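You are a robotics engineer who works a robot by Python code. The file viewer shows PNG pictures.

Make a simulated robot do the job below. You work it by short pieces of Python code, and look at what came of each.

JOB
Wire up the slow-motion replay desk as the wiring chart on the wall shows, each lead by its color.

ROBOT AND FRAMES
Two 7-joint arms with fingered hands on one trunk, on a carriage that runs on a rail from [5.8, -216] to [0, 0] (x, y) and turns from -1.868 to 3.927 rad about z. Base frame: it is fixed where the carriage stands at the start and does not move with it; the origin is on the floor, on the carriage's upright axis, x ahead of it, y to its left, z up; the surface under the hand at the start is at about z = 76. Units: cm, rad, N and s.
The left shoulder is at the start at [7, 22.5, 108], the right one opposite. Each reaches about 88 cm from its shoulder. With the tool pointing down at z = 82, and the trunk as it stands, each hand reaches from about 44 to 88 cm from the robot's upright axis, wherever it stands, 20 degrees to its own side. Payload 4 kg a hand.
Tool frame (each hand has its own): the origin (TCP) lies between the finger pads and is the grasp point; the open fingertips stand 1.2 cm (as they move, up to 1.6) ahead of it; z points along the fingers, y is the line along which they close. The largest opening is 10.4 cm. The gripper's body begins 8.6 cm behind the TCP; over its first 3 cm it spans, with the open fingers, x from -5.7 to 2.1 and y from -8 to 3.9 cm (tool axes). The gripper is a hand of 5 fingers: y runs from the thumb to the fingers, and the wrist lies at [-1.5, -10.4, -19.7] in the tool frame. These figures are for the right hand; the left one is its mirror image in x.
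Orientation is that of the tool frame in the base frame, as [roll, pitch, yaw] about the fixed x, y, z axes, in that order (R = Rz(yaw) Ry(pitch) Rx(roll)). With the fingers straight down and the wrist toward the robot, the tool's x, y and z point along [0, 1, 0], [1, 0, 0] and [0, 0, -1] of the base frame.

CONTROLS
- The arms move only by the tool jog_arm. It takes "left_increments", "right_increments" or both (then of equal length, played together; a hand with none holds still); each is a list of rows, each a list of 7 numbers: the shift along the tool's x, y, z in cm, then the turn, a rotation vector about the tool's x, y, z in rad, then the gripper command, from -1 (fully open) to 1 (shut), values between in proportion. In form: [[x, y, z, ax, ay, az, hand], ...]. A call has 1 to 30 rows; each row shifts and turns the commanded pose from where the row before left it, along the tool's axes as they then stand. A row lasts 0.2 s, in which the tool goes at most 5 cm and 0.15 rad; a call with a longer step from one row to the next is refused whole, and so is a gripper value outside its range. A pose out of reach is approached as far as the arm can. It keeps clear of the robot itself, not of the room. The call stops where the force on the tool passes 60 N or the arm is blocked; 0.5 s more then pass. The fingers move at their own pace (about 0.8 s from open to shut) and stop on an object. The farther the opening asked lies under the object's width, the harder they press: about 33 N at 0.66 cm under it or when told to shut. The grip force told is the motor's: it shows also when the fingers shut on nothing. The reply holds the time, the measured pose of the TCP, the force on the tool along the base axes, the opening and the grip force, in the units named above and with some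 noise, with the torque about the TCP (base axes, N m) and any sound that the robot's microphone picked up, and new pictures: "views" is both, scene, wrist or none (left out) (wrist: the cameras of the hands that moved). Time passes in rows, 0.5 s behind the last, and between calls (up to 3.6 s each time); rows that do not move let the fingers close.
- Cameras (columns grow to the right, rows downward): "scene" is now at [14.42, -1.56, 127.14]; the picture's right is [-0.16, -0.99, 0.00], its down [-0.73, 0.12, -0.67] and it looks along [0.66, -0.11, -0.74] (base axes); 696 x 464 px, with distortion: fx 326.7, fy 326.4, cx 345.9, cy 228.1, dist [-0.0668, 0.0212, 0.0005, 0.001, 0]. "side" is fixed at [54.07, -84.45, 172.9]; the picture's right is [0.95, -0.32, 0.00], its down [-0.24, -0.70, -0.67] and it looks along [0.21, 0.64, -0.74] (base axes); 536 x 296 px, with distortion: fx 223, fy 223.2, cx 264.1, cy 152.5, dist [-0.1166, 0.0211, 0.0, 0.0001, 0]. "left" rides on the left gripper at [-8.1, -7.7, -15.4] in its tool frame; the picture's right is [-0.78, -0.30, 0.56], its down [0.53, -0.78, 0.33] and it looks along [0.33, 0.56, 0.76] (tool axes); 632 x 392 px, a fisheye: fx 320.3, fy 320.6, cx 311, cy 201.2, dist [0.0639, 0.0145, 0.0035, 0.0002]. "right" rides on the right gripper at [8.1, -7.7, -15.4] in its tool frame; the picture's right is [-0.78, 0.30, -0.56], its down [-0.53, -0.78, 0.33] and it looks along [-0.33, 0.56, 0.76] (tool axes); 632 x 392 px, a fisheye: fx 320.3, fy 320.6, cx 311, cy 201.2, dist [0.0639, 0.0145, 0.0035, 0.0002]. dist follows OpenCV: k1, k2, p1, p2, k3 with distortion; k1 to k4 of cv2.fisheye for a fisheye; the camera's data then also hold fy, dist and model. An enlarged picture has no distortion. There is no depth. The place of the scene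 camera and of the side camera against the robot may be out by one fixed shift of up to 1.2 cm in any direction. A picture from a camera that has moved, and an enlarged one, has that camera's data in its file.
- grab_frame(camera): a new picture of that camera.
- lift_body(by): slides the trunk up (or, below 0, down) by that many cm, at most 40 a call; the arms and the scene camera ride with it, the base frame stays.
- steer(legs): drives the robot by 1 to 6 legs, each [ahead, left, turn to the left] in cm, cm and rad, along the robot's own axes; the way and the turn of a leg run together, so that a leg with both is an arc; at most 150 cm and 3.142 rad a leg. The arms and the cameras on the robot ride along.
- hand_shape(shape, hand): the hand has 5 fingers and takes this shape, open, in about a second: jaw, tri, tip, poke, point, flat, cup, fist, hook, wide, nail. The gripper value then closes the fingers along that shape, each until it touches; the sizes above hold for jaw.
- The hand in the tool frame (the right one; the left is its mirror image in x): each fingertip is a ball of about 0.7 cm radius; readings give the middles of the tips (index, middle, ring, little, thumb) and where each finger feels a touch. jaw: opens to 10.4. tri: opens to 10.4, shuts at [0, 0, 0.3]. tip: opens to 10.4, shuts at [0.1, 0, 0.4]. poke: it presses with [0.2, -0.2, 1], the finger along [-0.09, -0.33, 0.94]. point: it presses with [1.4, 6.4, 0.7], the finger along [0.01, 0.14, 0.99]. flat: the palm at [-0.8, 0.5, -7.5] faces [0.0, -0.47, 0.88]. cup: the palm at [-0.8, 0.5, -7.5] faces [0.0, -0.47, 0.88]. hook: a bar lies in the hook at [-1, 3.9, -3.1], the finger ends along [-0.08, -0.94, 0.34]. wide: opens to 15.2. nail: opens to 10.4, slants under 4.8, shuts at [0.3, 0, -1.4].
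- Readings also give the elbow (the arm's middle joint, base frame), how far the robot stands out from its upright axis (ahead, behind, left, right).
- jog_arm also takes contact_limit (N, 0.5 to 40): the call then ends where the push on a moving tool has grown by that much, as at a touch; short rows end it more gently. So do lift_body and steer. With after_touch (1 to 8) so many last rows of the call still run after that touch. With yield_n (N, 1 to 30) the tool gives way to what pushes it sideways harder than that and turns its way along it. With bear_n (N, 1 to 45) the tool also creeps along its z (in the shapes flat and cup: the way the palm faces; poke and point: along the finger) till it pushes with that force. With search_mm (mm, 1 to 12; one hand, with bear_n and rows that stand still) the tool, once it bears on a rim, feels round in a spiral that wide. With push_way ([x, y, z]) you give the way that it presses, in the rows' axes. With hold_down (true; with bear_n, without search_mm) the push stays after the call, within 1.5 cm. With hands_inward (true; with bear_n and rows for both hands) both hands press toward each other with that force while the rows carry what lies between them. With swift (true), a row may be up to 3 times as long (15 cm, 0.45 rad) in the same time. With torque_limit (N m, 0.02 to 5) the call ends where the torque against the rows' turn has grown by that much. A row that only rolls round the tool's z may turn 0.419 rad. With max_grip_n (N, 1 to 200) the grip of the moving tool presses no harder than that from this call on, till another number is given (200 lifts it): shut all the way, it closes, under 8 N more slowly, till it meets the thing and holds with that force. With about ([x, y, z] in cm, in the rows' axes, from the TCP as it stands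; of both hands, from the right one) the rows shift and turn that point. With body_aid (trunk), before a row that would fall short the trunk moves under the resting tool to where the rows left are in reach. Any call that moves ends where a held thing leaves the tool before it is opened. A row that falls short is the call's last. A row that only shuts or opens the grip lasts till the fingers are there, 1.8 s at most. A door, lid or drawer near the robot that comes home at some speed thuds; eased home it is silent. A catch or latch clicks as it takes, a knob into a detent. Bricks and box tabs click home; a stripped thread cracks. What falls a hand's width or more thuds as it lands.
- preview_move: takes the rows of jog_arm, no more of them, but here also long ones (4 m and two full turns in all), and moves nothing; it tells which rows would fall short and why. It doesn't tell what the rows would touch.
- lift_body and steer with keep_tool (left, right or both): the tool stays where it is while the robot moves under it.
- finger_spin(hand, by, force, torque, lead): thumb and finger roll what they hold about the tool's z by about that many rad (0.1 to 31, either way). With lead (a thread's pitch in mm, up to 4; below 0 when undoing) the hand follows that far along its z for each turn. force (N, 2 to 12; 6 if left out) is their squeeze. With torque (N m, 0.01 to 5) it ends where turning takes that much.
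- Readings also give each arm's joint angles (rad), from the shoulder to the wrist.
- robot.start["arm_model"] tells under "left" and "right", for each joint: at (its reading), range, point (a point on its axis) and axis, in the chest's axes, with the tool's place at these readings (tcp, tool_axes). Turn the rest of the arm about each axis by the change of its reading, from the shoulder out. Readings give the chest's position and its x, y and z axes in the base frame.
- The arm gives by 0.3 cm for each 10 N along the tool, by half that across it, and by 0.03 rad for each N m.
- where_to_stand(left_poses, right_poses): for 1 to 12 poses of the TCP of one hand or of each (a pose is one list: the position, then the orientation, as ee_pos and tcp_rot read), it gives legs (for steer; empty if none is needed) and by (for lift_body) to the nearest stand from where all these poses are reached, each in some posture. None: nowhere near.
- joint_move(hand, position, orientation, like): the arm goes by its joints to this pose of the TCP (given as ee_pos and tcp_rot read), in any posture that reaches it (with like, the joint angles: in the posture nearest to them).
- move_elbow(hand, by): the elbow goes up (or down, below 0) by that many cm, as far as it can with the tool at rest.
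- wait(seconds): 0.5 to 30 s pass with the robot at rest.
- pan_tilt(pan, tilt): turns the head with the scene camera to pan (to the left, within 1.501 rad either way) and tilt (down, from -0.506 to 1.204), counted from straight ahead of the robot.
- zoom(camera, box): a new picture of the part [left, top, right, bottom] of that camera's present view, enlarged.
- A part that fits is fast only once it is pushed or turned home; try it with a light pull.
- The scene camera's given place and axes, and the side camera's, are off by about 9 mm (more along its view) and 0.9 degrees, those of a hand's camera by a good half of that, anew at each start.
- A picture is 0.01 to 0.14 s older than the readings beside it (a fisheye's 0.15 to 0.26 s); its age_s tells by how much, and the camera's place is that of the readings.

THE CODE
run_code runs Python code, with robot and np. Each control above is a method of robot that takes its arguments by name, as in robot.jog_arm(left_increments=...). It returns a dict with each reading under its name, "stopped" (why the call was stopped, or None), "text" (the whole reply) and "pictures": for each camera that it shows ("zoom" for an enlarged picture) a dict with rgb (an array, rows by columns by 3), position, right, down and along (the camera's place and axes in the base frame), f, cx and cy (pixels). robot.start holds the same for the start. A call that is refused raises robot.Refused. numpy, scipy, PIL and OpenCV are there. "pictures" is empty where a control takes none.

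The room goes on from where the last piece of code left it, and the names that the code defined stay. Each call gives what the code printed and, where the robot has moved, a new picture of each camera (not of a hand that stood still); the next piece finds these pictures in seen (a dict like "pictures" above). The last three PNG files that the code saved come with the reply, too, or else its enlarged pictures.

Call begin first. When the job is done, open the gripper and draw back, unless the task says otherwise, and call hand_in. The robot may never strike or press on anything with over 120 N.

Request:
begin()

```text
The code runs in /workdir/runs/start0.
clock: 0.0
left_ee_pos: [56.6, 18.44, 105.84]
left_tcp_rot: [-3.14, -0.001, 1.57]
left_wrist_force: [0.4, -0.6, -0.9]
left_moment: [0.01, 0.05, 0.0]
left_gripper_width: 10.37
left_grip_force: 0.0
left_shape: jaw
left_fingertips: [[-0.63, 5.8, 0.3], [1.15, 5.91, 0.38], [2.79, 6.03, 0.01], [4.32, 5.65, -1.85], [0.0, -5.89, 0.16]]
left_joint angles: [1.323, 0.56, -0.644, 1.85, 0.897, -2.011, 0.78]
left_elbow: [36.01, 39.54, 102.39]
right_ee_pos: [58.68, -21.33, 101.98]
right_tcp_rot: [-3.14, 0.0, 1.57]
right_wrist_force: [0.1, -0.8, 0.2]
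right_moment: [-0.02, 0.01, 0.01]
right_gripper_width: 10.34
right_grip_force: 0.0
right_shape: jaw
right_fingertips: [[0.62, 5.81, 0.38], [-1.06, 5.92, 0.38], [-2.79, 5.99, -0.02], [-4.27, 5.74, -1.85], [-0.03, -5.87, 0.26]]
right_joint angles: [1.513, 0.822, -1.07, 1.827, -2.025, 1.635, -2.269]
right_elbow: [31.26, -46.14, 107.63]
trunk travel left (down, up): [-57.5, 36.5]
robot x, y, heading: [0.06, 0.06, -0.001]
stands out: [66.3, 22.8, 47.4, 238.3]
chest position: [0.1, -0.05, 107.92]
chest axes: [[1.0, 0.0, 0.0], [0.0, 1.0, 0.0], [0.0, 0.0, 1.0]]
head pan, tilt: [-0.164, 0.838]
at 0 s; pictures: scene, right, left, side
```

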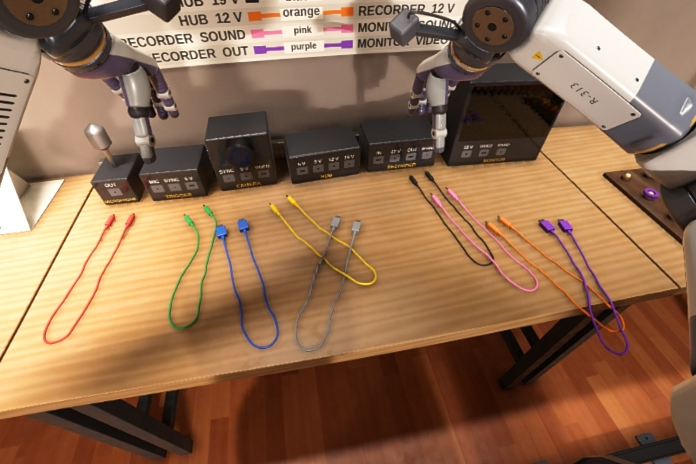

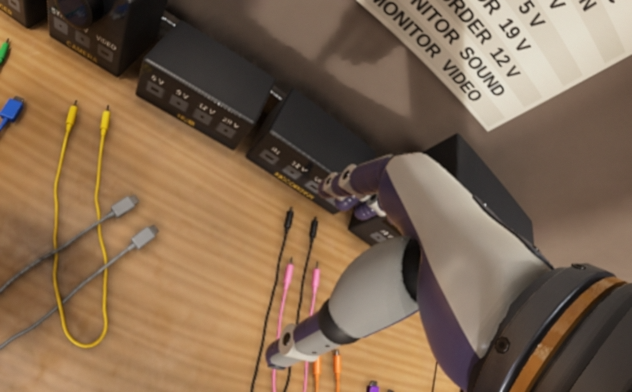

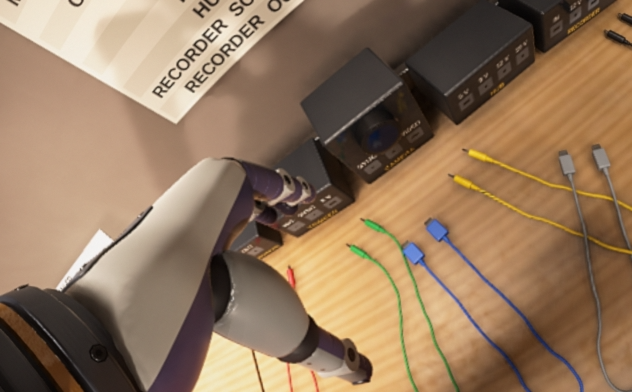

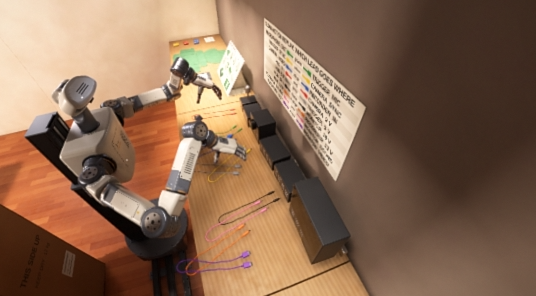

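```python
import cv2, json, pickle
from PIL import Image
print(robot.start.keys())
print(robot.start['pictures']['scene'].keys())
print(robot.start['arm_model'])
r=robot.pan_tilt(pan=-0.1,tilt=0.15)
print(r['text'])
Image.fromarray(r['pictures']['scene']['rgb']).save('a.png')
z=robot.zoom(camera='side',box=[250,0,380,190])
Image.fromarray(z['pictures']['zoom']['rgb']).save('b.png')
```

```text
dict_keys(['stopped', 'text', 'clock', 'left_ee_pos', 'left_tcp_rot', 'left_wrist_force', 'left_moment', 'left_gripper_width', 'left_grip_force', 'left_shape', 'left_fingertips', 'left_joint angles', 'left_elbow', 'right_ee_pos', 'right_tcp_rot', 'right_wrist_force', 'right_moment', 'right_gripper_width', 'right_grip_force', 'right_shape', 'right_fingertips', 'right_joint angles', 'right_elbow', 'trunk travel left (down, up)', 'robot x, y, heading', 'stands out', 'chest position', 'chest axes', 'head pan, tilt', 'pictures', 'arm_model'])
dict_keys(['position', 'right', 'down', 'along', 'f', 'cx', 'cy', 'fy', 'dist', 'model', 'age_s', 'rgb'])
{'left': {'at': [1.32383, 0.5599, -0.64472, 1.84987, 0.89745, -2.0101, 0.77929], 'range': [[-1.15192, 2.96706], [-0.40143, 2.56563], [-2.56563, 2.56563], [0.03491, 2.51327], [-2.86234, 2.86234], [-2.00713, 2.00713], [-3.00197, 3.00197]], 'point': [[7.0, 15.5, 0.0], [7.0, 22.5, 0.0], [15.38, 27.92, -2.11], [35.94, 39.54, -5.65], [40.45, 33.77, 1.78], [46.09, 19.93, 17.6], [49.4, 19.93, 13.21]], 'axis': [[0.0, -1.0, 0.0], [0.2445, 0.0, 0.9696], [-0.8216, -0.5311, 0.2072], [0.2646, -0.6772, -0.6866], [-0.259, 0.6359, -0.727], [-0.5612, -0.7117, -0.4226], [-0.6014, -0.0003, 0.799]], 'slides': [False, False, False, False, False, False, False], 'tcp': [56.52, 18.43, -2.13], 'tool_axes': [[-0.0005, 1.0, -0.0001], [1.0, 0.0005, -0.0006], [-0.0006, -0.0001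, -1.0]]}, 'right': {'at': [1.51372, 0.82205, -1.07024, 1.82823, -2.02528, 1.63555, -2.26945], 'range': [[-1.15192, 2.96706], [-0.40143, 2.56563], [-2.56563, 2.56563], [0.03491, 2.51327], [-2.86234, 2.86234], [-2.00713, 2.00713], [-3.00197, 3.00197]], 'point': [[7.0, -15.5, 0.0], [7.0, -22.5, 0.0], [13.93, -29.97, -0.4], [31.44, -46.21, -0.44], [37.95, -39.5, 4.2], [48.27, -22.88, 13.72], [51.57, -22.88, 9.33]], 'axis': [[0.0, -1.0, 0.0], [-0.057, 0.0, -0.9984], [0.6796, -0.7326, -0.0388], [-0.3009, -0.3267, 0.896], [0.474, 0.764, 0.4378], [-0.6114, 0.6433, -0.4608], [0.6017, -0.0003, -0.7987]], 'slides': [False, False, False, False, False, False, False], 'tcp': [58.71, -21.38, -6.0], 'tool_axes': [[0.0003, 1.0, -0.0001], [1.0, -0.0003, -0.0002], [-0.0002, -0.0001, -1.0]]}}
clock: 1.5
left_ee_pos: [56.59, 18.43, 105.84]
left_tcp_rot: [-3.14, -0.001, 1.57]
left_wrist_force: [-1.0, -0.1, -0.1]
left_moment: [0.0, 0.0, 0.0]
left_gripper_width: 10.37
left_grip_force: 0.0
left_shape: jaw
left_fingertips: [[-0.63, 5.8, 0.3], [1.15, 5.91, 0.38], [2.79, 6.03, 0.01], [4.32, 5.65, -1.85], [0.0, -5.89, 0.16]]
left_joint angles: [1.323, 0.56, -0.644, 1.85, 0.897, -2.011, 0.778]
left_elbow: [36.01, 39.54, 102.39]
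right_ee_pos: [58.68, -21.33, 101.98]
right_tcp_rot: [-3.14, 0.0, 1.57]
right_wrist_force: [1.1, -0.1, 0.1]
right_moment: [-0.03, -0.02, 0.0]
right_gripper_width: 10.34
right_grip_force: 0.0
right_shape: jaw
right_fingertips: [[0.62, 5.81, 0.38], [-1.06, 5.92, 0.38], [-2.79, 5.99, -0.02], [-4.27, 5.74, -1.85], [-0.03, -5.87, 0.26]]
right_joint angles: [1.513, 0.822, -1.07, 1.827, -2.025, 1.635, -2.269]
right_elbow: [31.26, -46.14, 107.63]
trunk travel left (down, up): [-57.5, 36.5]
robot x, y, heading: [0.06, 0.06, -0.001]
stands out: [66.3, 22.8, 47.4, 238.3]
chest position: [0.1, -0.05, 107.92]
chest axes: [[1.0, 0.0, 0.0], [0.0, 1.0, 0.0], [0.0, 0.0, 1.0]]
head pan, tilt: [-0.101, 0.15]
at 1 s; pictures: scene, side, a.png, b.png
```

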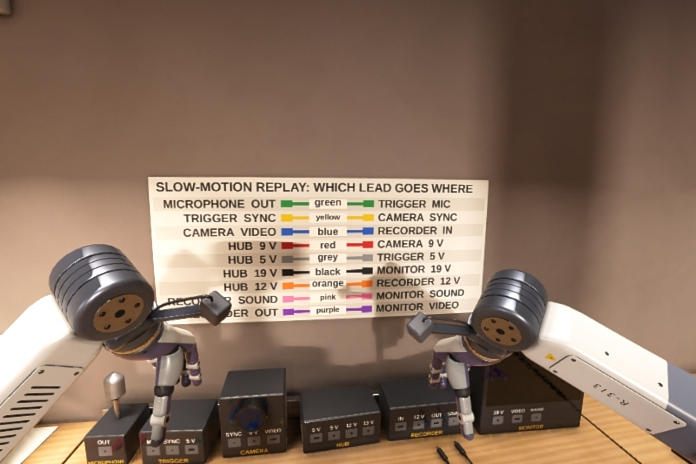

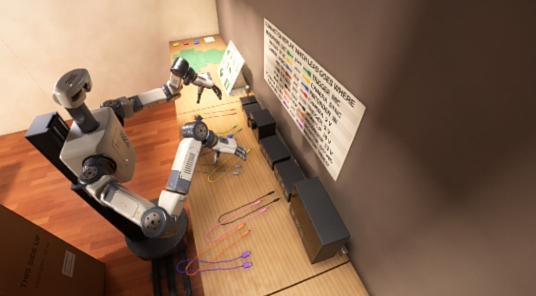

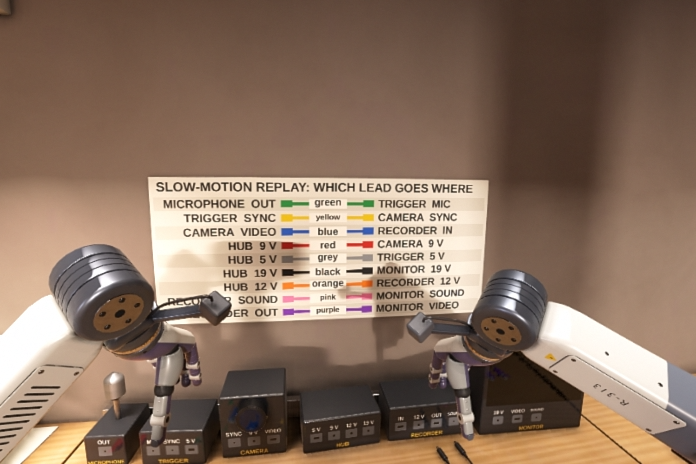

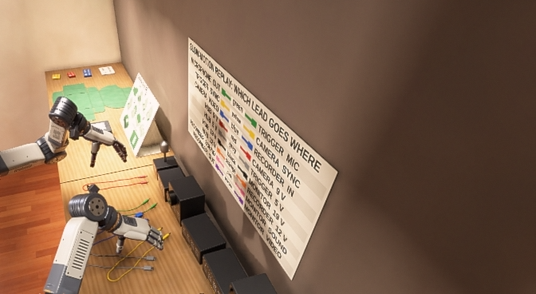

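```python
import time
z=robot.zoom(camera='scene',box=[140,170,500,330])
Image.fromarray(z['pictures']['zoom']['rgb']).save('a.png')
print({k:v for k,v in z['pictures']['zoom'].items() if k!='rgb'}, z['pictures']['zoom']['rgb'].shape)
r=robot.pan_tilt(pan=0.0,tilt=0.65)
z=robot.zoom(camera='scene',box=[120,180,350,330])
Image.fromarray(z['pictures']['zoom']['rgb']).save('b.png')
z=robot.zoom(camera='scene',box=[330,160,600,330])
Image.fromarray(z['pictures']['zoom']['rgb']).save('c.png')
```

```text
{'position': array([ 16.66,  -1.19, 134.75]), 'right': array([-0.1004, -0.995 ,  0.    ]), 'down': array([-0.149 ,  0.015 , -0.9887]), 'along': array([ 0.9837, -0.0992, -0.1497]), 'f': 615.5, 'cx': 400.3, 'cy': 187.2, 'age_s': 0.135} (460, 696, 3)
at 3 s; pictures: scene, side, a.png, b.png, c.png
```

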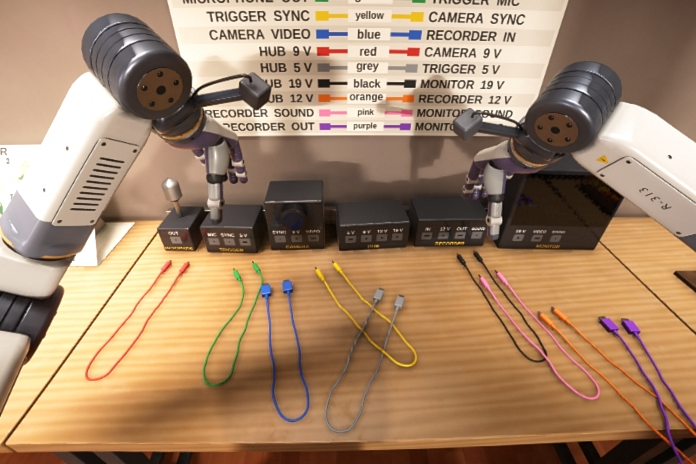

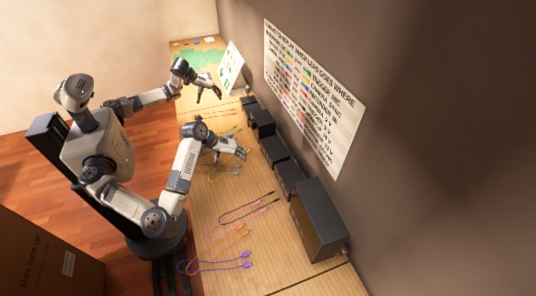

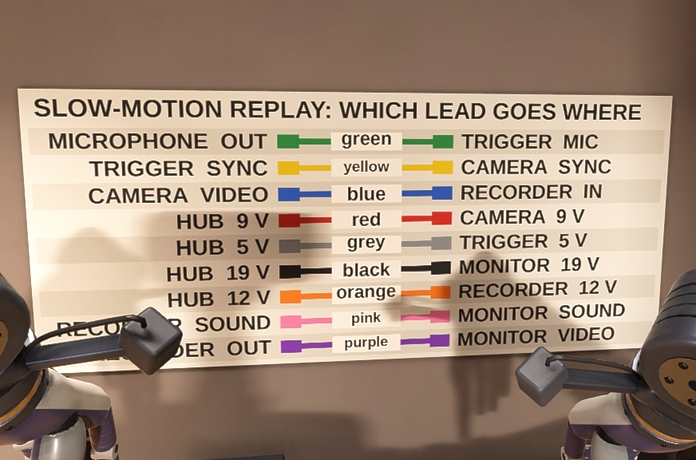

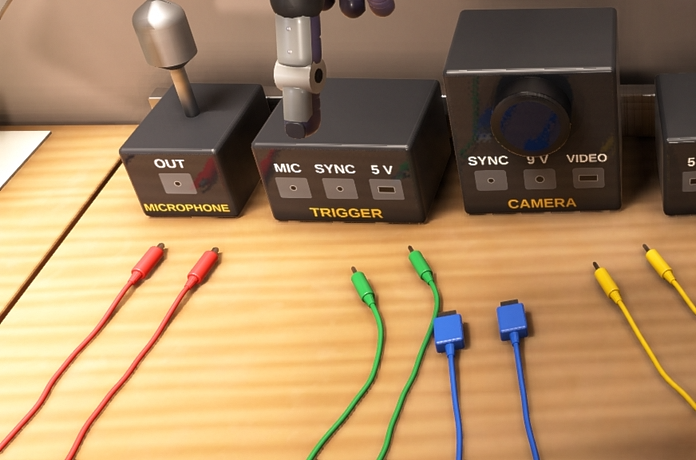

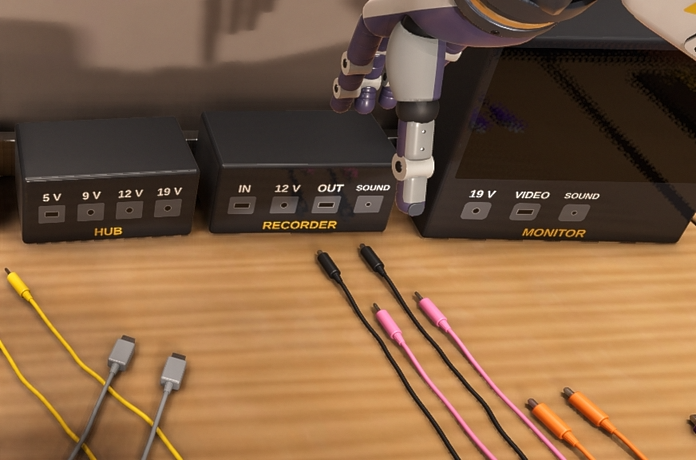

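```python
lib = r'''
import numpy as np, cv2, pickle
from PIL import Image, ImageDraw
from scipy.spatial.transform import Rotation as Rot
np.set_printoptions(precision=3, suppress=True, linewidth=160)
def Rm(rpy): return Rot.from_euler('xyz', rpy).as_matrix()
def rpy(R): return Rot.from_matrix(R).as_euler('xyz')
def rv(v): return Rot.from_rotvec(v).as_matrix()
def lg(R): return Rot.from_matrix(R).as_rotvec()
def unit(v):
    v=np.asarray(v,float); return v/np.linalg.norm(v)
def camR(p): return np.array([p['right'],p['down'],p['along']],float).T
def Kof(p): return np.array([[p['f'],0,p['cx']],[0,p.get('fy',p['f']),p['cy']],[0,0,1.]])
def norm_px(p,uv):
    uv=np.asarray(uv,float).reshape(-1,1,2); K=Kof(p)
    if p.get('dist') is None: return (uv.reshape(-1,2)-K[:2,2])/np.array([K[0,0],K[1,1]])
    d=np.array(p['dist'],float)
    if len(d)==4: return cv2.fisheye.undistortPoints(uv,K,d).reshape(-1,2)
    return cv2.undistortPoints(uv,K,d).reshape(-1,2)
def ray(p,uv):
    n=norm_px(p,uv)[0]; return np.array(p['position'],float), unit(camR(p)@np.array([n[0],n[1],1.]))
def proj(p,X):
    X=np.asarray(X,float).reshape(-1,3); Xc=(X-np.array(p['position']))@camR(p); K=Kof(p)
    if p.get('dist') is None: return Xc[:,:2]/Xc[:,2:]*np.array([K[0,0],K[1,1]])+K[:2,2]
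    d=np.array(p['dist'],float)
    if len(d)==4: return cv2.fisheye.projectPoints(Xc.reshape(-1,1,3),np.zeros(3),np.zeros(3),K,d)[0].reshape(-1,2)
    return cv2.projectPoints(Xc.reshape(-1,1,3),np.zeros(3),np.zeros(3),K,d)[0].reshape(-1,2)
def onplane(p,uv,val,ax=2):
    o,d=ray(p,uv); return o+d*(val-o[ax])/d[ax]
def tri(rays):
    A=np.zeros((3,3));b=np.zeros(3)
    for o,d in rays:
        M=np.eye(3)-np.outer(d,d);A+=M;b+=M@o
    X=np.linalg.solve(A,b)
    return X,[float(np.linalg.norm(np.cross(X-o,d))) for o,d in rays]
def save(p,name):
    Image.fromarray(p['rgb'] if isinstance(p,dict) else p).save(name)
'''
open('lib.py','w').write(lib); exec(lib)
S0=seen['scene']
for sh in ['tip','nail']:
    r=robot.hand_shape(shape=sh,hand='right'); print(sh,r['right_fingertips'],r['right_gripper_width'])
    for g in [0,0.4,0.6,0.8,1.0]:
        r=robot.jog_arm(right_increments=[[0,0,0,0,0,0,g]])
        print(g,r['right_fingertips'],r['right_gripper_width'],r['right_grip_force'])
    if sh=='tip':
        save(robot.grab_frame(camera='right')['pictures']['right'],'a.png')
        save(robot.zoom(camera='scene',box=[430,110,590,240])['pictures']['zoom'],'b.png')
for n,uv in dict(red1=(166,266),red2=(185,268),g1=(237,275),g2=(257,268),b1=(266,290),b2=(287,286),y1=(319,273),y2=(337,268),gr1=(378,295),gr2=(399,302),k1=(461,259),k2=(478,257),p1=(484,282),p2=(501,276),o1=(545,320),o2=(560,314),pu1=(609,324),pu2=(630,326),mic=(180,252),hub=(374,250),mon=(550,249)).items():
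    print(n,onplane(S0,uv,76.4))
```

```text
tip [[0.12, 5.77, 0.32], [-0.89, -0.35, -4.51], [-2.48, -0.67, -5.14], [-3.73, -0.85, -5.58], [-0.03, -5.87, 0.26]] 10.3
0 [[0.0, 3.23, 0.44], [-0.93, -0.38, -4.7], [-2.48, -0.75, -5.46], [-3.59, -0.89, -6.24], [0.0, -3.26, 0.28]] 4.9 0.0
0.4 [[0.02, 2.17, 0.43], [-0.93, -0.38, -4.7], [-2.48, -0.75, -5.46], [-3.73, -0.89, -6.16], [0.01, -2.26, 0.29]] 3.01 0.1
0.6 [[0.15, 1.65, 0.26], [-0.93, -0.38, -4.7], [-2.48, -0.75, -5.46], [-3.64, -0.87, -6.18], [-0.13, -1.65, 0.21]] 2.2 0.0
0.8 [[0.12, 1.17, 0.41], [-0.88, -0.45, -4.83], [-2.49, -0.76, -5.65], [-3.61, -0.76, -6.32], [0.02, -1.19, 0.24]] 0.86 0.0
1.0 [[0.19, 0.35, 0.36], [-0.88, -0.45, -4.83], [-2.49, -0.76, -5.65], [-3.69, -0.75, -6.32], [-0.07, -0.58, 0.32]] 0.0 32.7
nail [[-0.01, 5.07, 0.57], [-0.97, -0.27, -4.95], [-2.37, -0.84, -5.81], [-3.57, -0.81, -6.31], [-0.08, -5.22, 0.38]] 9.47
0 [[0.1, 3.17, -1.05], [-0.92, -0.34, -4.74], [-2.51, -0.72, -5.58], [-3.57, -0.81, -6.31], [-0.03, -3.15, -1.17]] 5.2 0.0
0.4 [[0.22, 2.17, -1.32], [-0.92, -0.34, -4.74], [-2.5, -0.71, -5.53], [-3.63, -0.74, -6.15], [0.21, -2.24, -1.57]] 3.03 0.0
0.6 [[0.3, 1.65, -1.38], [-0.92, -0.34, -4.74], [-2.5, -0.71, -5.53], [-3.71, -0.76, -6.05], [0.35, -1.77, -1.47]] 2.09 0.0
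0.8 [[0.3, 1.23, -1.46], [-0.92, -0.34, -4.74], [-2.5, -0.68, -5.56], [-3.55, -0.82, -6.22], [0.39, -1.23, -1.65]] 1.08 0.1
1.0 [[0.33, 0.51, -1.31], [-0.92, -0.34, -4.74], [-2.5, -0.68, -5.56], [-3.55, -0.82, -6.22], [0.24, -0.53, -1.58]] 0.0 30.0
red1 [70.497 42.457 76.4  ]
red2 [69.868 37.579 76.4  ]
g1 [67.705 24.637 76.4  ]
g2 [69.999 20.55  76.4  ]
b1 [63.249 17.15  76.4  ]
b2 [64.437 12.78  76.4  ]
y1 [68.434  6.071 76.4  ]
y2 [70.06   2.027 76.4  ]
gr1 [61.906 -6.784 76.4  ]
gr2 [ 59.992 -10.976  76.4  ]
k1 [ 73.039 -27.548  76.4  ]
k2 [ 73.726 -31.909  76.4  ]
p1 [ 65.488 -30.61   76.4  ]
p2 [ 67.297 -35.152  76.4  ]
o1 [ 55.052 -39.504  76.4  ]
o2 [ 56.458 -43.337  76.4  ]
pu1 [ 53.834 -52.042  76.4  ]
pu2 [ 53.285 -56.012  76.4  ]
mic [75.512 41.09  76.4  ]
hub [76.377 -6.926 76.4  ]
mon [ 76.588 -51.366  76.4  ]
at 17 s; pictures: scene, right, side, a.png, b.png
```

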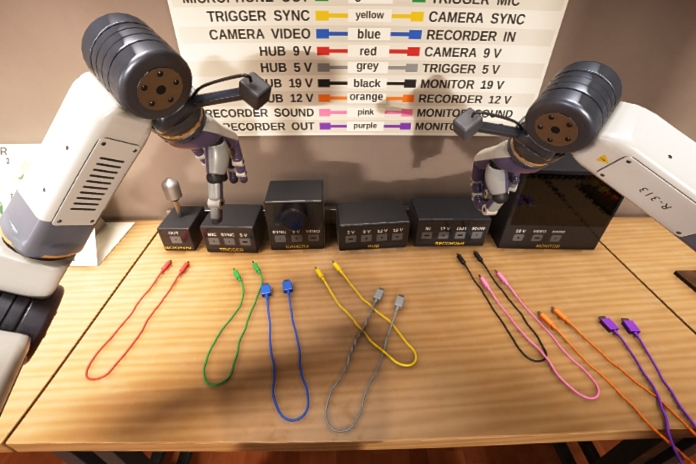

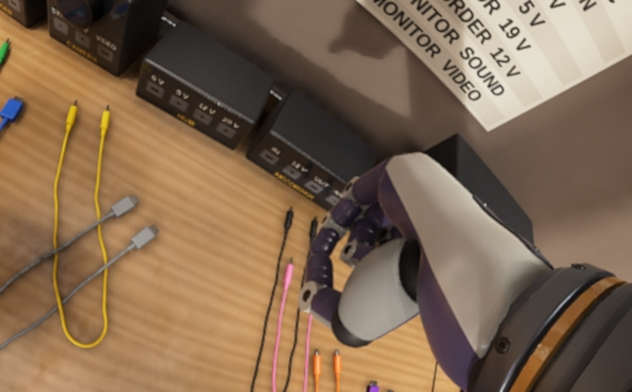

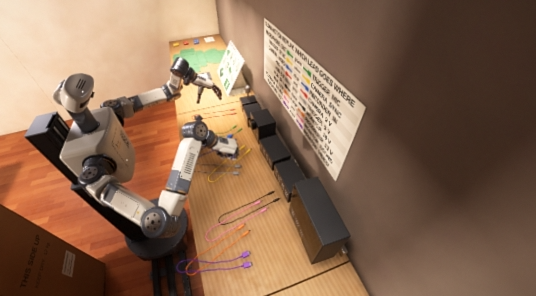

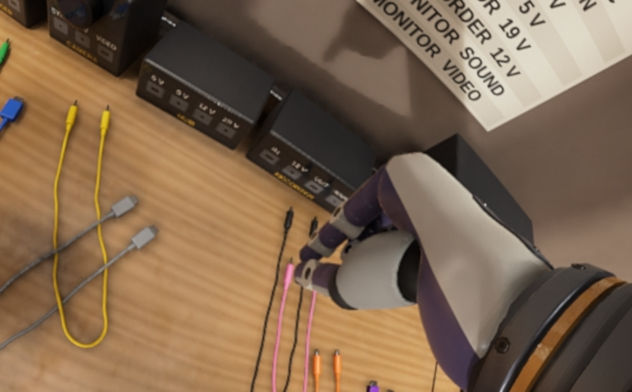

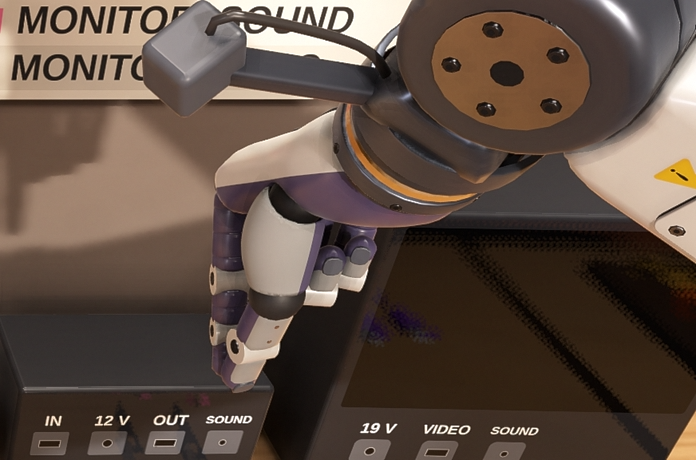

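```python
lib2 = r'''
ST={}; GR={'left':-1.0,'right':-1.0}
def upd(r):
    for k,v in r.items():
        if k!='pictures': ST[k]=v
    return r
def pose(h): return np.array(ST[h+'_ee_pos'],float), Rm(ST[h+'_tcp_rot'])
def brief(h):
    p,R=pose(h)
    return f"{h} p={p.round(2)} rpy={np.round(ST[h+'_tcp_rot'],3)} F={ST[h+'_wrist_force']} w={ST[h+'_gripper_width']} g={ST[h+'_grip_force']} stop={ST.get('stopped')}"
def mkrows(p0,R0,p1,R1,g,step=3.0,rstep=0.1,nmin=1):
    w=lg(R0.T@R1); d=np.asarray(p1,float)-p0
    n=max(nmin,int(np.ceil(np.linalg.norm(d)/step-1e-9)),int(np.ceil(np.linalg.norm(w)/rstep-1e-9)))
    rows=[];R=R0.copy()
    for i in range(n):
        rows.append([float(x) for x in list(R.T@d/n)+list(w/n)+[g]]); R=R@rv(w/n)
    return rows
def jog(h,rows,**kw):
    GR[h]=rows[-1][6]
    return upd(robot.jog_arm(**{h+'_increments':rows},**kw))
def goto(h,p1,R1=None,g=None,step=3.0,rstep=0.1,fix=True,**kw):
    p0,R0=pose(h); R1=R0 if R1 is None else R1; g=GR[h] if g is None else g
    rows=mkrows(p0,R0,p1,R1,g,step,rstep)
    for i in range(0,len(rows),30):
        r=jog(h,rows[i:i+30],**kw)
        if r['stopped']:
            print('STOPPED',r['stopped']); return r
    p,R=pose(h); e=np.linalg.norm(p-p1); a=np.linalg.norm(lg(R.T@R1))
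    if e>0.6 or a>0.04: print('SHORT',h,round(e,2),round(a,3)); return r
    if fix and (e>0.06 or a>0.005):
        r=jog(h,mkrows(p,R,p1,R1,g),**kw)
    return r
def prev(h,p1,R1):
    p0,R0=pose(h)
    rows=mkrows(p0,R0,p1,R1,GR[h],4.5,0.14)
    if len(rows)>30: rows=mkrows(p0,R0,p1,R1,GR[h],1e3,1e3,30)
    return robot.preview_move(**{h+'_increments':rows})
def Rz(a): return rv([0,0,a])
def ori(h,opt,th,yaw=0.,roll=0.):
    th=np.radians(th)
    z=np.array([np.sin(th),0,-np.cos(th)])
    s=1 if (h=='right')==(opt=='B') else -1
    y=np.array([0,s,0.]); R=np.array([np.cross(y,z),y,z]).T
    return Rz(np.radians(yaw))@rv([np.radians(roll),0,0])@R
def grab(c):
    return robot.grab_frame(camera=c)['pictures'][c]
def zoom(c,box):
    return robot.zoom(camera=c,box=[float(b) for b in box])['pictures']['zoom']
AM=robot.start['arm_model']
def fk(h,q):
    m=AM[h]; T=np.eye(4); pts=[]
    for i in range(7):
        a=unit(m['axis'][i]); c=np.array(m['point'][i]); R=rv(a*(q[i]-m['at'][i]))
        pts.append(T[:3,:3]@c+T[:3,3])
        Ti=np.eye(4);Ti[:3,:3]=R;Ti[:3,3]=c-R@c; T=T@Ti
    return T[:3,:3]@np.array(m['tcp'])+T[:3,3], T[:3,:3]@np.array(m['tool_axes']).T, np.array(pts)
from scipy.optimize import least_squares
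def chest():
    return np.array(ST['chest position']),np.array(ST['chest axes']).T
def ik(h,p,R,ch=None,n=30,seed=0,margin=0.05):
    cp,cR=ch if ch is not None else chest()
    pl=cR.T@(np.array(p)-cp);Rl=cR.T@R
    rg=np.array(AM[h]['range']);rs=np.random.RandomState(seed);out=[]
    def f(q):
        a,b,_=fk(h,q);return np.r_[a-pl,20*lg(b.T@Rl)]
    for i in range(n):
        q0=rg[:,0]+margin+(rg[:,1]-rg[:,0]-2*margin)*rs.rand(7)
        s=least_squares(f,q0,bounds=(rg[:,0]+margin,rg[:,1]-margin),max_nfev=40)
        if s.cost<1e-3: out.append((s.x,cR@fk(h,s.x)[2][3]+cp))
    return out
'''
open('lib2.py','w').write(lib2); exec(lib2)
upd(robot.wait(seconds=0.5)); GR['right']=1.0
for h,pts in (('right',[(72,-45,80),(72,-8,80),(72,12,80),(54,-54,77),(70,2,77)]),('left',[(72,42,80),(72,12,80),(72,-8,80),(70,42,77)])):
  for opt,th in (('A',30),('B',45)):
    for p in pts:
        R=ori(h,opt,th)
        r=robot.where_to_stand(**{h+'_poses':[list(p)+list(rpy(R))]})
        print(h,opt,p,{k:v for k,v in r.items() if k not in('text','pictures','stopped')})
print(r['text'])
print(prev('right',[62,-21,95],ori('right','A',30))['text'])
print(prev('right',[62,-21,95],ori('right','B',45))['text'])
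```

```text
right A (72, -45, 80) {'legs': [[0.0, 0.0, 0.262]], 'by': 0.0}
right A (72, -8, 80) {'legs': [[0.0, 0.0, 0.262]], 'by': -10.0}
right A (72, 12, 80) {'legs': [[0.0, 0.0, 1.047]], 'by': 0.0}
right A (54, -54, 77) {'legs': [], 'by': 0.0}
right A (70, 2, 77) {'legs': [[0.0, 0.0, 0.524]], 'by': 0.0}
right B (72, -45, 80) {'legs': [[0.35, -13.19, 0.0], [0.0, 0.0, 0.262]], 'by': 0.0}
right B (72, -8, 80) {'legs': [], 'by': -10.0}
right B (72, 12, 80) {'legs': [[0.0, 0.0, 0.262]], 'by': 0.0}
right B (54, -54, 77) {'legs': [[0.13, -4.89, 0.0]], 'by': 0.0}
right B (70, 2, 77) {'legs': [], 'by': -10.0}
left A (72, 42, 80) {'legs': [[0.0, 0.0, -0.262]], 'by': 0.0}
left A (72, 12, 80) {'legs': [[0.0, 0.0, -0.262]], 'by': 0.0}
left A (72, -8, 80) {'legs': [[0.2, -7.49, 0.0], [0.0, 0.0, -0.524]], 'by': 0.0}
left A (70, 42, 77) {'legs': [], 'by': -10.0}
left B (72, 42, 80) {'legs': [[0.0, 0.0, -0.524]], 'by': -10.0}
left B (72, 12, 80) {'legs': [], 'by': -10.0}
left B (72, -8, 80) {'legs': [[0.0, 0.0, -0.262]], 'by': 0.0}
left B (70, 42, 77) {'legs': [[0.0, 0.0, -0.524]], 'by': -10.0}
legs: [[0.0, 0.0, -0.524]]
by: -10.0
every row is in reach
right fingertips at the last pose, as now bent (base frame): [[61.7, -21.4, 96.4], [58.6, -20.7, 99.4], [56.7, -20.4, 99.2], [55.5, -20.3, 99.1], [61.4, -20.6, 96.5]]
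right hand would fall short: row 9, 10, 11, 12, 13 (row 9: joint 3, 7 at its end (1 is at the shoulder); short by 0.2 cm and 0.052 rad; another posture of the arm reaches the last pose; with body_aid the robot looks for a place from which the rows are in reach)
right fingertips at the last pose, as now bent (base frame): [[60.8, -20.8, 95.7], [58.7, -21.5, 99.5], [59.3, -21.8, 101.2], [59.8, -21.8, 102.4], [60.8, -21.6, 96.0]]
at 18 s; pictures: scene, side
```

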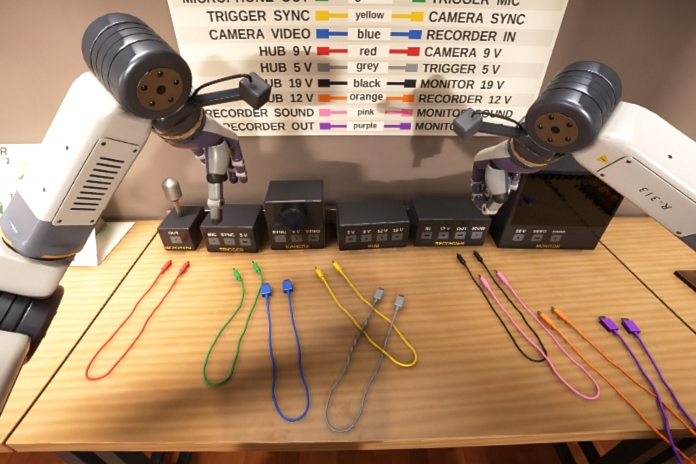

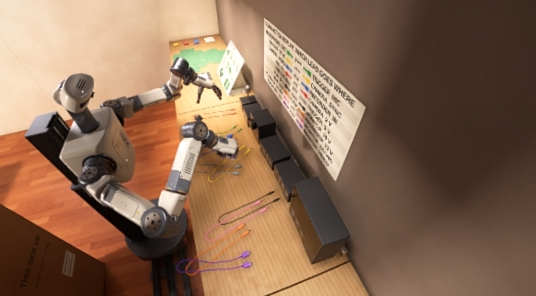

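```python
CAL=[]
def zoom_at(c,X,half=60,p=None):
    p=grab(c) if p is None else p
    u,v=proj(p,X)[0]; H,W=p['rgb'].shape[:2]; hv=half*H/W
    u=min(max(u,half),W-half); v=min(max(v,hv),H-hv)
    return zoom(c,[u-half,v-hv,u+half,v+hv])
def collect(h,targets):
    upd(robot.wait(seconds=0.5))
    raw=grab(h); pics=[raw]; H,W=raw['rgb'].shape[:2]
    for X in targets:
        Xc=(np.array(X)-raw['position'])@camR(raw)
        if Xc[2]<1: continue
        u,v=proj(raw,X)[0]
        if 20<u<W-20 and 20<v<H-20: pics.append(zoom_at(h,X,110,raw))
    CAL.append(dict(cam=h,pics=pics,pose=pose(h),st=dict(ST)))
    return pics
TG=[(76,40,80),(76,28,80),(76,12,80),(76,-8,80),(76,-28,80),(76,-48,80)]
t=time.time()
print(prev('right',[58,-18,95],Rm([-np.pi,0,np.pi/2]))['text'])
goto('right',[58,-18,95],rv([0,-0.35,0])@Rm([-np.pi,0,np.pi/2]))
pics=collect('right',TG); print(len(pics),time.time()-t)
print({k:v for k,v in pics[0].items() if k!='rgb'});print({k:v for k,v in pics[1].items() if k!='rgb'},pics[1]['rgb'].shape)
print(brief('right'))
save(pics[1],'a.png');save(pics[2],'b.png')
```

```text
every row is in reach
right fingertips at the last pose, as now bent (base frame): [[58.3, -17.7, 96.4], [57.7, -18.9, 100.8], [57.5, -20.6, 101.5], [57.4, -21.8, 102.0], [57.5, -17.9, 96.6]]
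5 16.384445428848267
{'position': array([ 45.55,  -9.91, 106.78]), 'right': array([ 0.085, -0.78 ,  0.62 ]), 'down': array([-0.615, -0.531, -0.583]), 'along': array([ 0.784, -0.332, -0.525]), 'f': 320.3, 'cx': 311.0, 'cy': 201.2, 'fy': 320.6, 'dist': array([0.064, 0.015, 0.004, 0.   ]), 'model': 'fisheye', 'age_s': 0.171}
{'position': array([ 45.55,  -9.91, 106.78]), 'right': array([ 0.086, -0.78 ,  0.62 ]), 'down': array([-0.615, -0.531, -0.583]), 'along': array([ 0.784, -0.332, -0.525]), 'f': 540.1, 'cx': 789.9, 'cy': 604.4, 'age_s': 0.178} (632, 632, 3)
right p=[ 57.98 -17.98  95.09] rpy=[ 2.789 -0.006  1.569] F=[0.2, 0.3, -0.3] w=0.0 g=32.3 stop=None
at 23 s; pictures: scene, right, side, a.png, b.png
```

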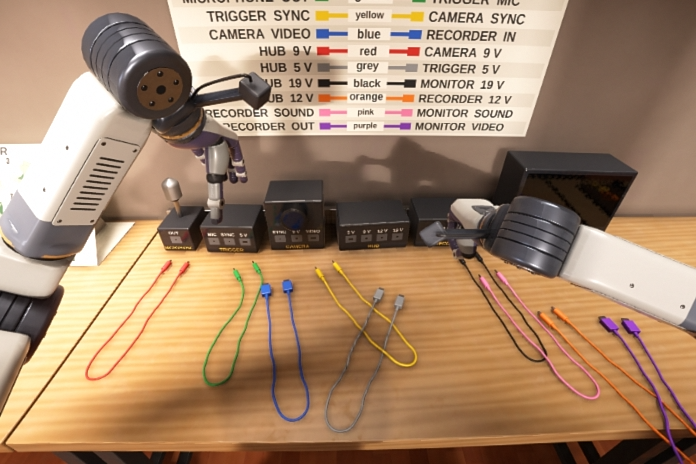

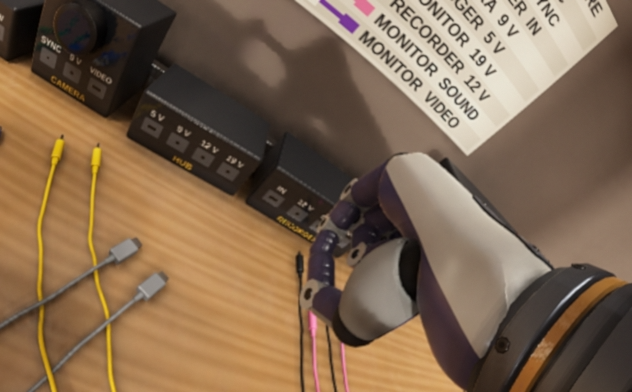

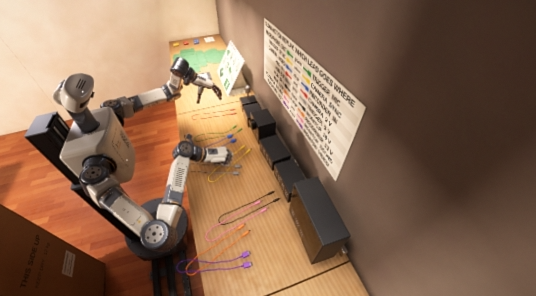

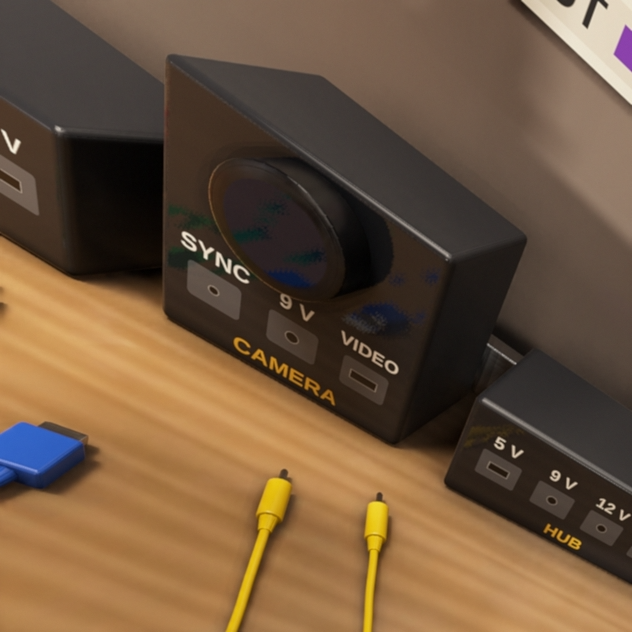

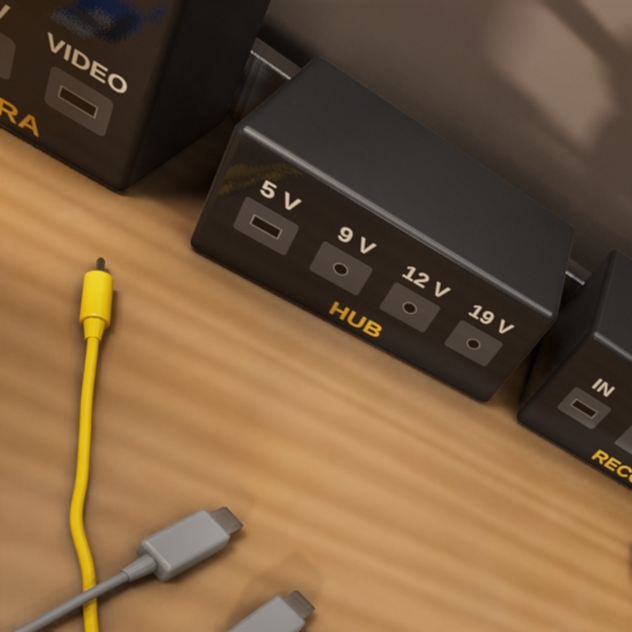

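```python
R0=Rm([-np.pi,0,np.pi/2])
def nat(yaw,pitch,roll=0): return Rz(np.radians(yaw))@rv([np.radians(roll),0,0])@rv([0,-np.radians(pitch),0])@R0
def safe_goto(h,p,R,**kw):
    t=prev(h,p,R)['text']
    if not t.startswith('every row'):
        print('SKIP',p,t.split('\n')[0]); return False
    goto(h,p,R,**kw); return True
jog('right',[[0,0,0,0,0,0,0.4]])
for p,R in [([60,-16,93],nat(35,25)),([62,-10,92],nat(45,35,25)),([62,-25,92],nat(10,45)),([60,-36,94],nat(-5,25)),([60,-32,94],nat(-40,20)),([62,-24,94],nat(-40,35,-25)),([62,-42,93],nat(-20,40,20))]:
    if safe_goto('right',p,R):
        pics=collect('right',[(76,12,80),(76,-8,80),(76,-28,80),(76,-48,80)]); print(len(pics),brief('right'),ST['right_elbow'],ST['chest position'])
def sheet(ps,w=420,cols=3):
    ims=[cv2.resize(p['rgb'] if isinstance(p,dict) else p,None,fx=w/(p['rgb'] if isinstance(p,dict) else p).shape[1],fy=w/(p['rgb'] if isinstance(p,dict) else p).shape[1],interpolation=cv2.INTER_AREA) for p in ps]
    h=max(i.shape[0] for i in ims); cols=min(cols,len(ims)); rows=(len(ims)+cols-1)//cols
    o=np.zeros((rows*h,cols*w,3),np.uint8)
    for k,i in enumerate(ims): o[(k//cols)*h:(k//cols)*h+i.shape[0],(k%cols)*w:(k%cols)*w+w]=i[:,:w]
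    return o
save(sheet([c['pics'][0] for c in CAL]),'a.png')
```

```text
4 right p=[ 59.97 -16.02  92.98] rpy=[2.703 0.001 2.184] F=[-0.7, -0.3, -0.6] w=2.96 g=0.0 stop=None [24.79, -50.83, 102.56] [0.1, -0.05, 107.92]
3 right p=[61.96 -9.82 92.11] rpy=[ 2.529 -0.437  2.353] F=[0.6, 0.4, -0.1] w=2.96 g=0.1 stop=None [29.33, -47.6, 113.19] [-0.02, 0.01, 107.88]
3 right p=[ 61.97 -25.11  92.14] rpy=[2.358 0.002 1.742] F=[0.5, 0.8, 0.0] w=2.96 g=0.0 stop=None [16.54, -45.22, 84.21] [0.11, -0.01, 107.97]
4 right p=[ 59.92 -35.97  93.87] rpy=[2.709 0.001 1.484] F=[-0.5, -0.7, -0.1] w=2.96 g=0.2 stop=None [18.33, -49.73, 91.24] [0.11, 0.05, 108.16]
3 right p=[ 60.   -31.91  93.87] rpy=[2.791 0.    0.877] F=[0.5, 0.4, -0.3] w=2.96 g=0.1 stop=None [28.54, -46.37, 97.4] [0.08, -0.01, 107.91]
3 right p=[ 61.96 -23.87  94.1 ] rpy=[2.531 0.436 0.871] F=[0.8, -0.2, -0.5] w=2.96 g=0.1 stop=None [36.89, -38.51, 109.62] [-0.08, -0.05, 107.38]
SKIP [62, -42, 93] right hand would fall short: row 5, 6, 7 (row 5: joint 3, 5 at its end (1 is at the shoulder); short by 0.6 cm and 0.035 rad; another posture of the arm reaches the last pose; with body_aid the robot looks for a place from which the rows are in reach)
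at 46 s; pictures: scene, right, side, a.png
```

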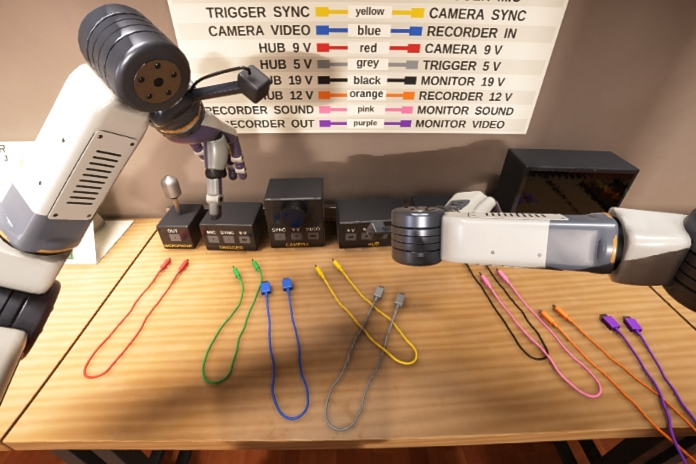

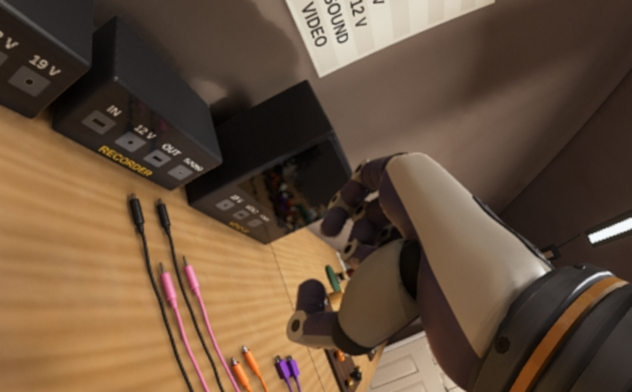

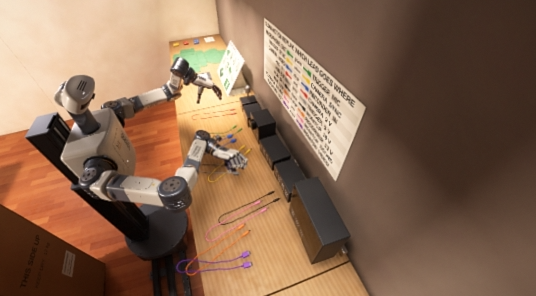

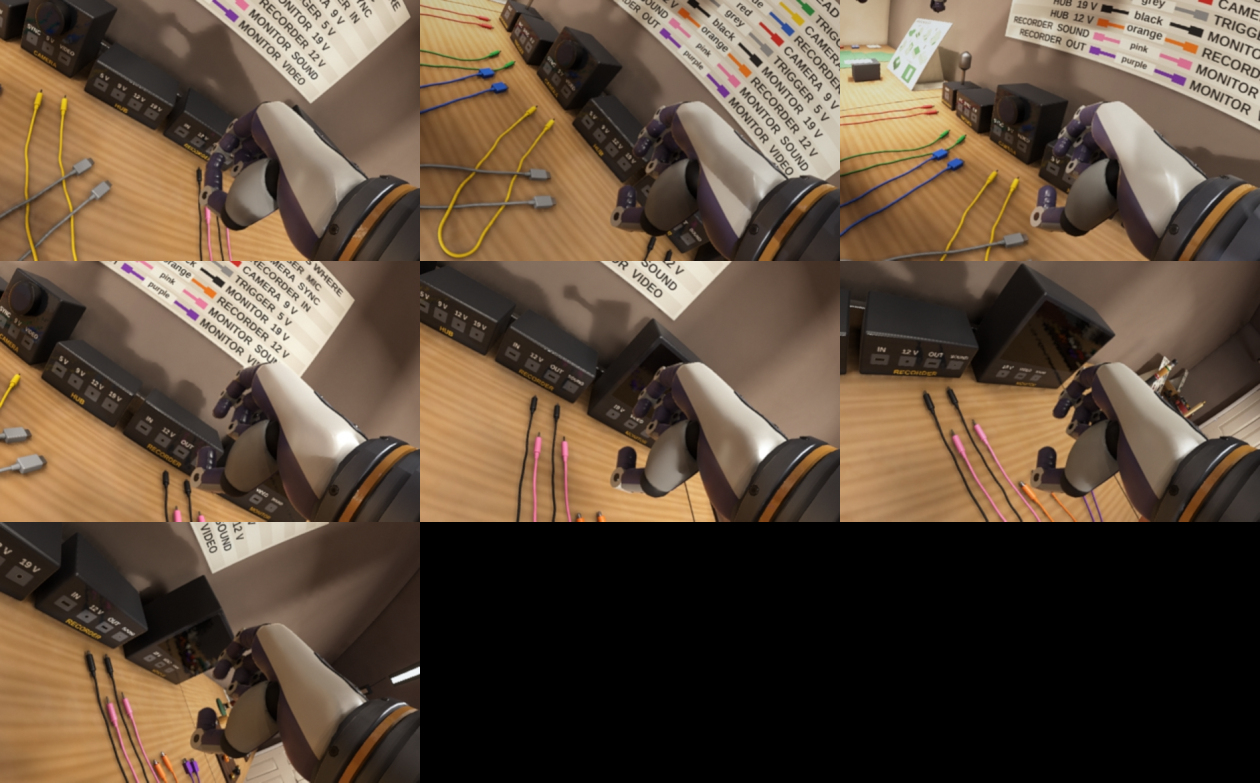

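```python
safe_goto('right',[56,-40,100],nat(-10,20))
upd(robot.hand_shape(shape='nail',hand='left')); jog('left',[[0,0,0,0,0,0,0.4]])
for p,R in [([58,18,96],nat(0,20)),([60,18,93],nat(-35,25)),([62,12,92],nat(-45,35,-25)),([62,20,93],nat(-10,40)),([60,36,94],nat(5,25)),([60,36,95],nat(40,20)),([62,26,95],nat(40,35,25)),([60,4,95],nat(10,20))]:
    if safe_goto('left',p,R):
        pics=collect('left',[(76,40,80),(76,28,80),(76,12,80),(76,-8,80)]); print(len(pics),brief('left'),ST['left_elbow'],ST['chest position'])
save(sheet([c['pics'][0] for c in CAL if c['cam']=='left']),'a.png')
safe_goto('left',[54,42,102],nat(10,20))
for pan,tilt in [(0,0.65),(0.4,0.7),(-0.45,0.7),(0,0.95),(-0.1,0.35)]:
    upd(robot.pan_tilt(pan=pan,tilt=tilt))
    raw=grab('scene'); pics=[raw]
    for X in [(76,34,80),(76,2,80),(76,-36,80)]:
        u,v=proj(raw,X)[0]
        if 20<u<676 and 20<v<444: pics.append(zoom_at('scene',X,80,raw))
    CAL.append(dict(cam='scene',pics=pics,st=dict(ST)))
upd(robot.pan_tilt(pan=0,tilt=0.7))
pickle.dump(CAL,open('cal.pkl','wb'))
save(sheet(CAL[-5]['pics'][1:],600,2),'b.png')
```

```text
5 left p=[57.92 18.05 95.92] rpy=[2.793 0.    1.566] F=[0.0, -0.7, -0.6] w=3.12 g=0.1 stop=None [29.12, 45.6, 96.84] [-0.04, -0.02, 108.02]
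4 left p=[59.88 17.98 92.96] rpy=[ 2.707 -0.004  0.961] F=[0.9, -0.1, -0.2] w=3.12 g=0.1 stop=None [23.63, 50.34, 97.03] [-0.04, -0.02, 108.02]
3 left p=[62.09 11.91 92.06] rpy=[2.533 0.433 0.793] F=[0.5, -0.6, 0.3] w=3.12 g=0.0 stop=None [25.6, 46.78, 92.88] [-0.04, -0.02, 108.02]
5 left p=[61.96 20.05 92.91] rpy=[2.436 0.002 1.388] F=[-0.1, -0.1, 0.3] w=3.12 g=0.1 stop=None [21.76, 46.89, 89.41] [-0.04, -0.02, 108.02]
4 left p=[59.98 35.93 93.87] rpy=[ 2.699 -0.001  1.662] F=[0.7, 0.7, 0.1] w=3.12 g=0.0 stop=None [16.92, 53.22, 97.44] [0.05, -0.07, 108.1]
3 left p=[59.98 35.97 94.95] rpy=[ 2.79  -0.005  2.266] F=[-1.0, 0.9, -0.8] w=3.12 g=0.0 stop=None [26.53, 46.58, 94.25] [0.05, -0.05, 108.15]
3 left p=[62.04 25.89 94.99] rpy=[ 2.531 -0.428  2.273] F=[0.3, 0.7, 0.1] w=3.12 g=0.1 stop=None [33.83, 36.0, 91.96] [-0.07, -0.05, 107.96]
5 left p=[60.04  4.16 94.86] rpy=[2.792 0.003 1.742] F=[1.0, 1.2, -0.6] w=3.12 g=0.1 stop=None [34.67, 24.68, 88.17] [0.05, -0.01, 108.02]
at 86 s; pictures: scene, right, left, side, a.png, b.png
```

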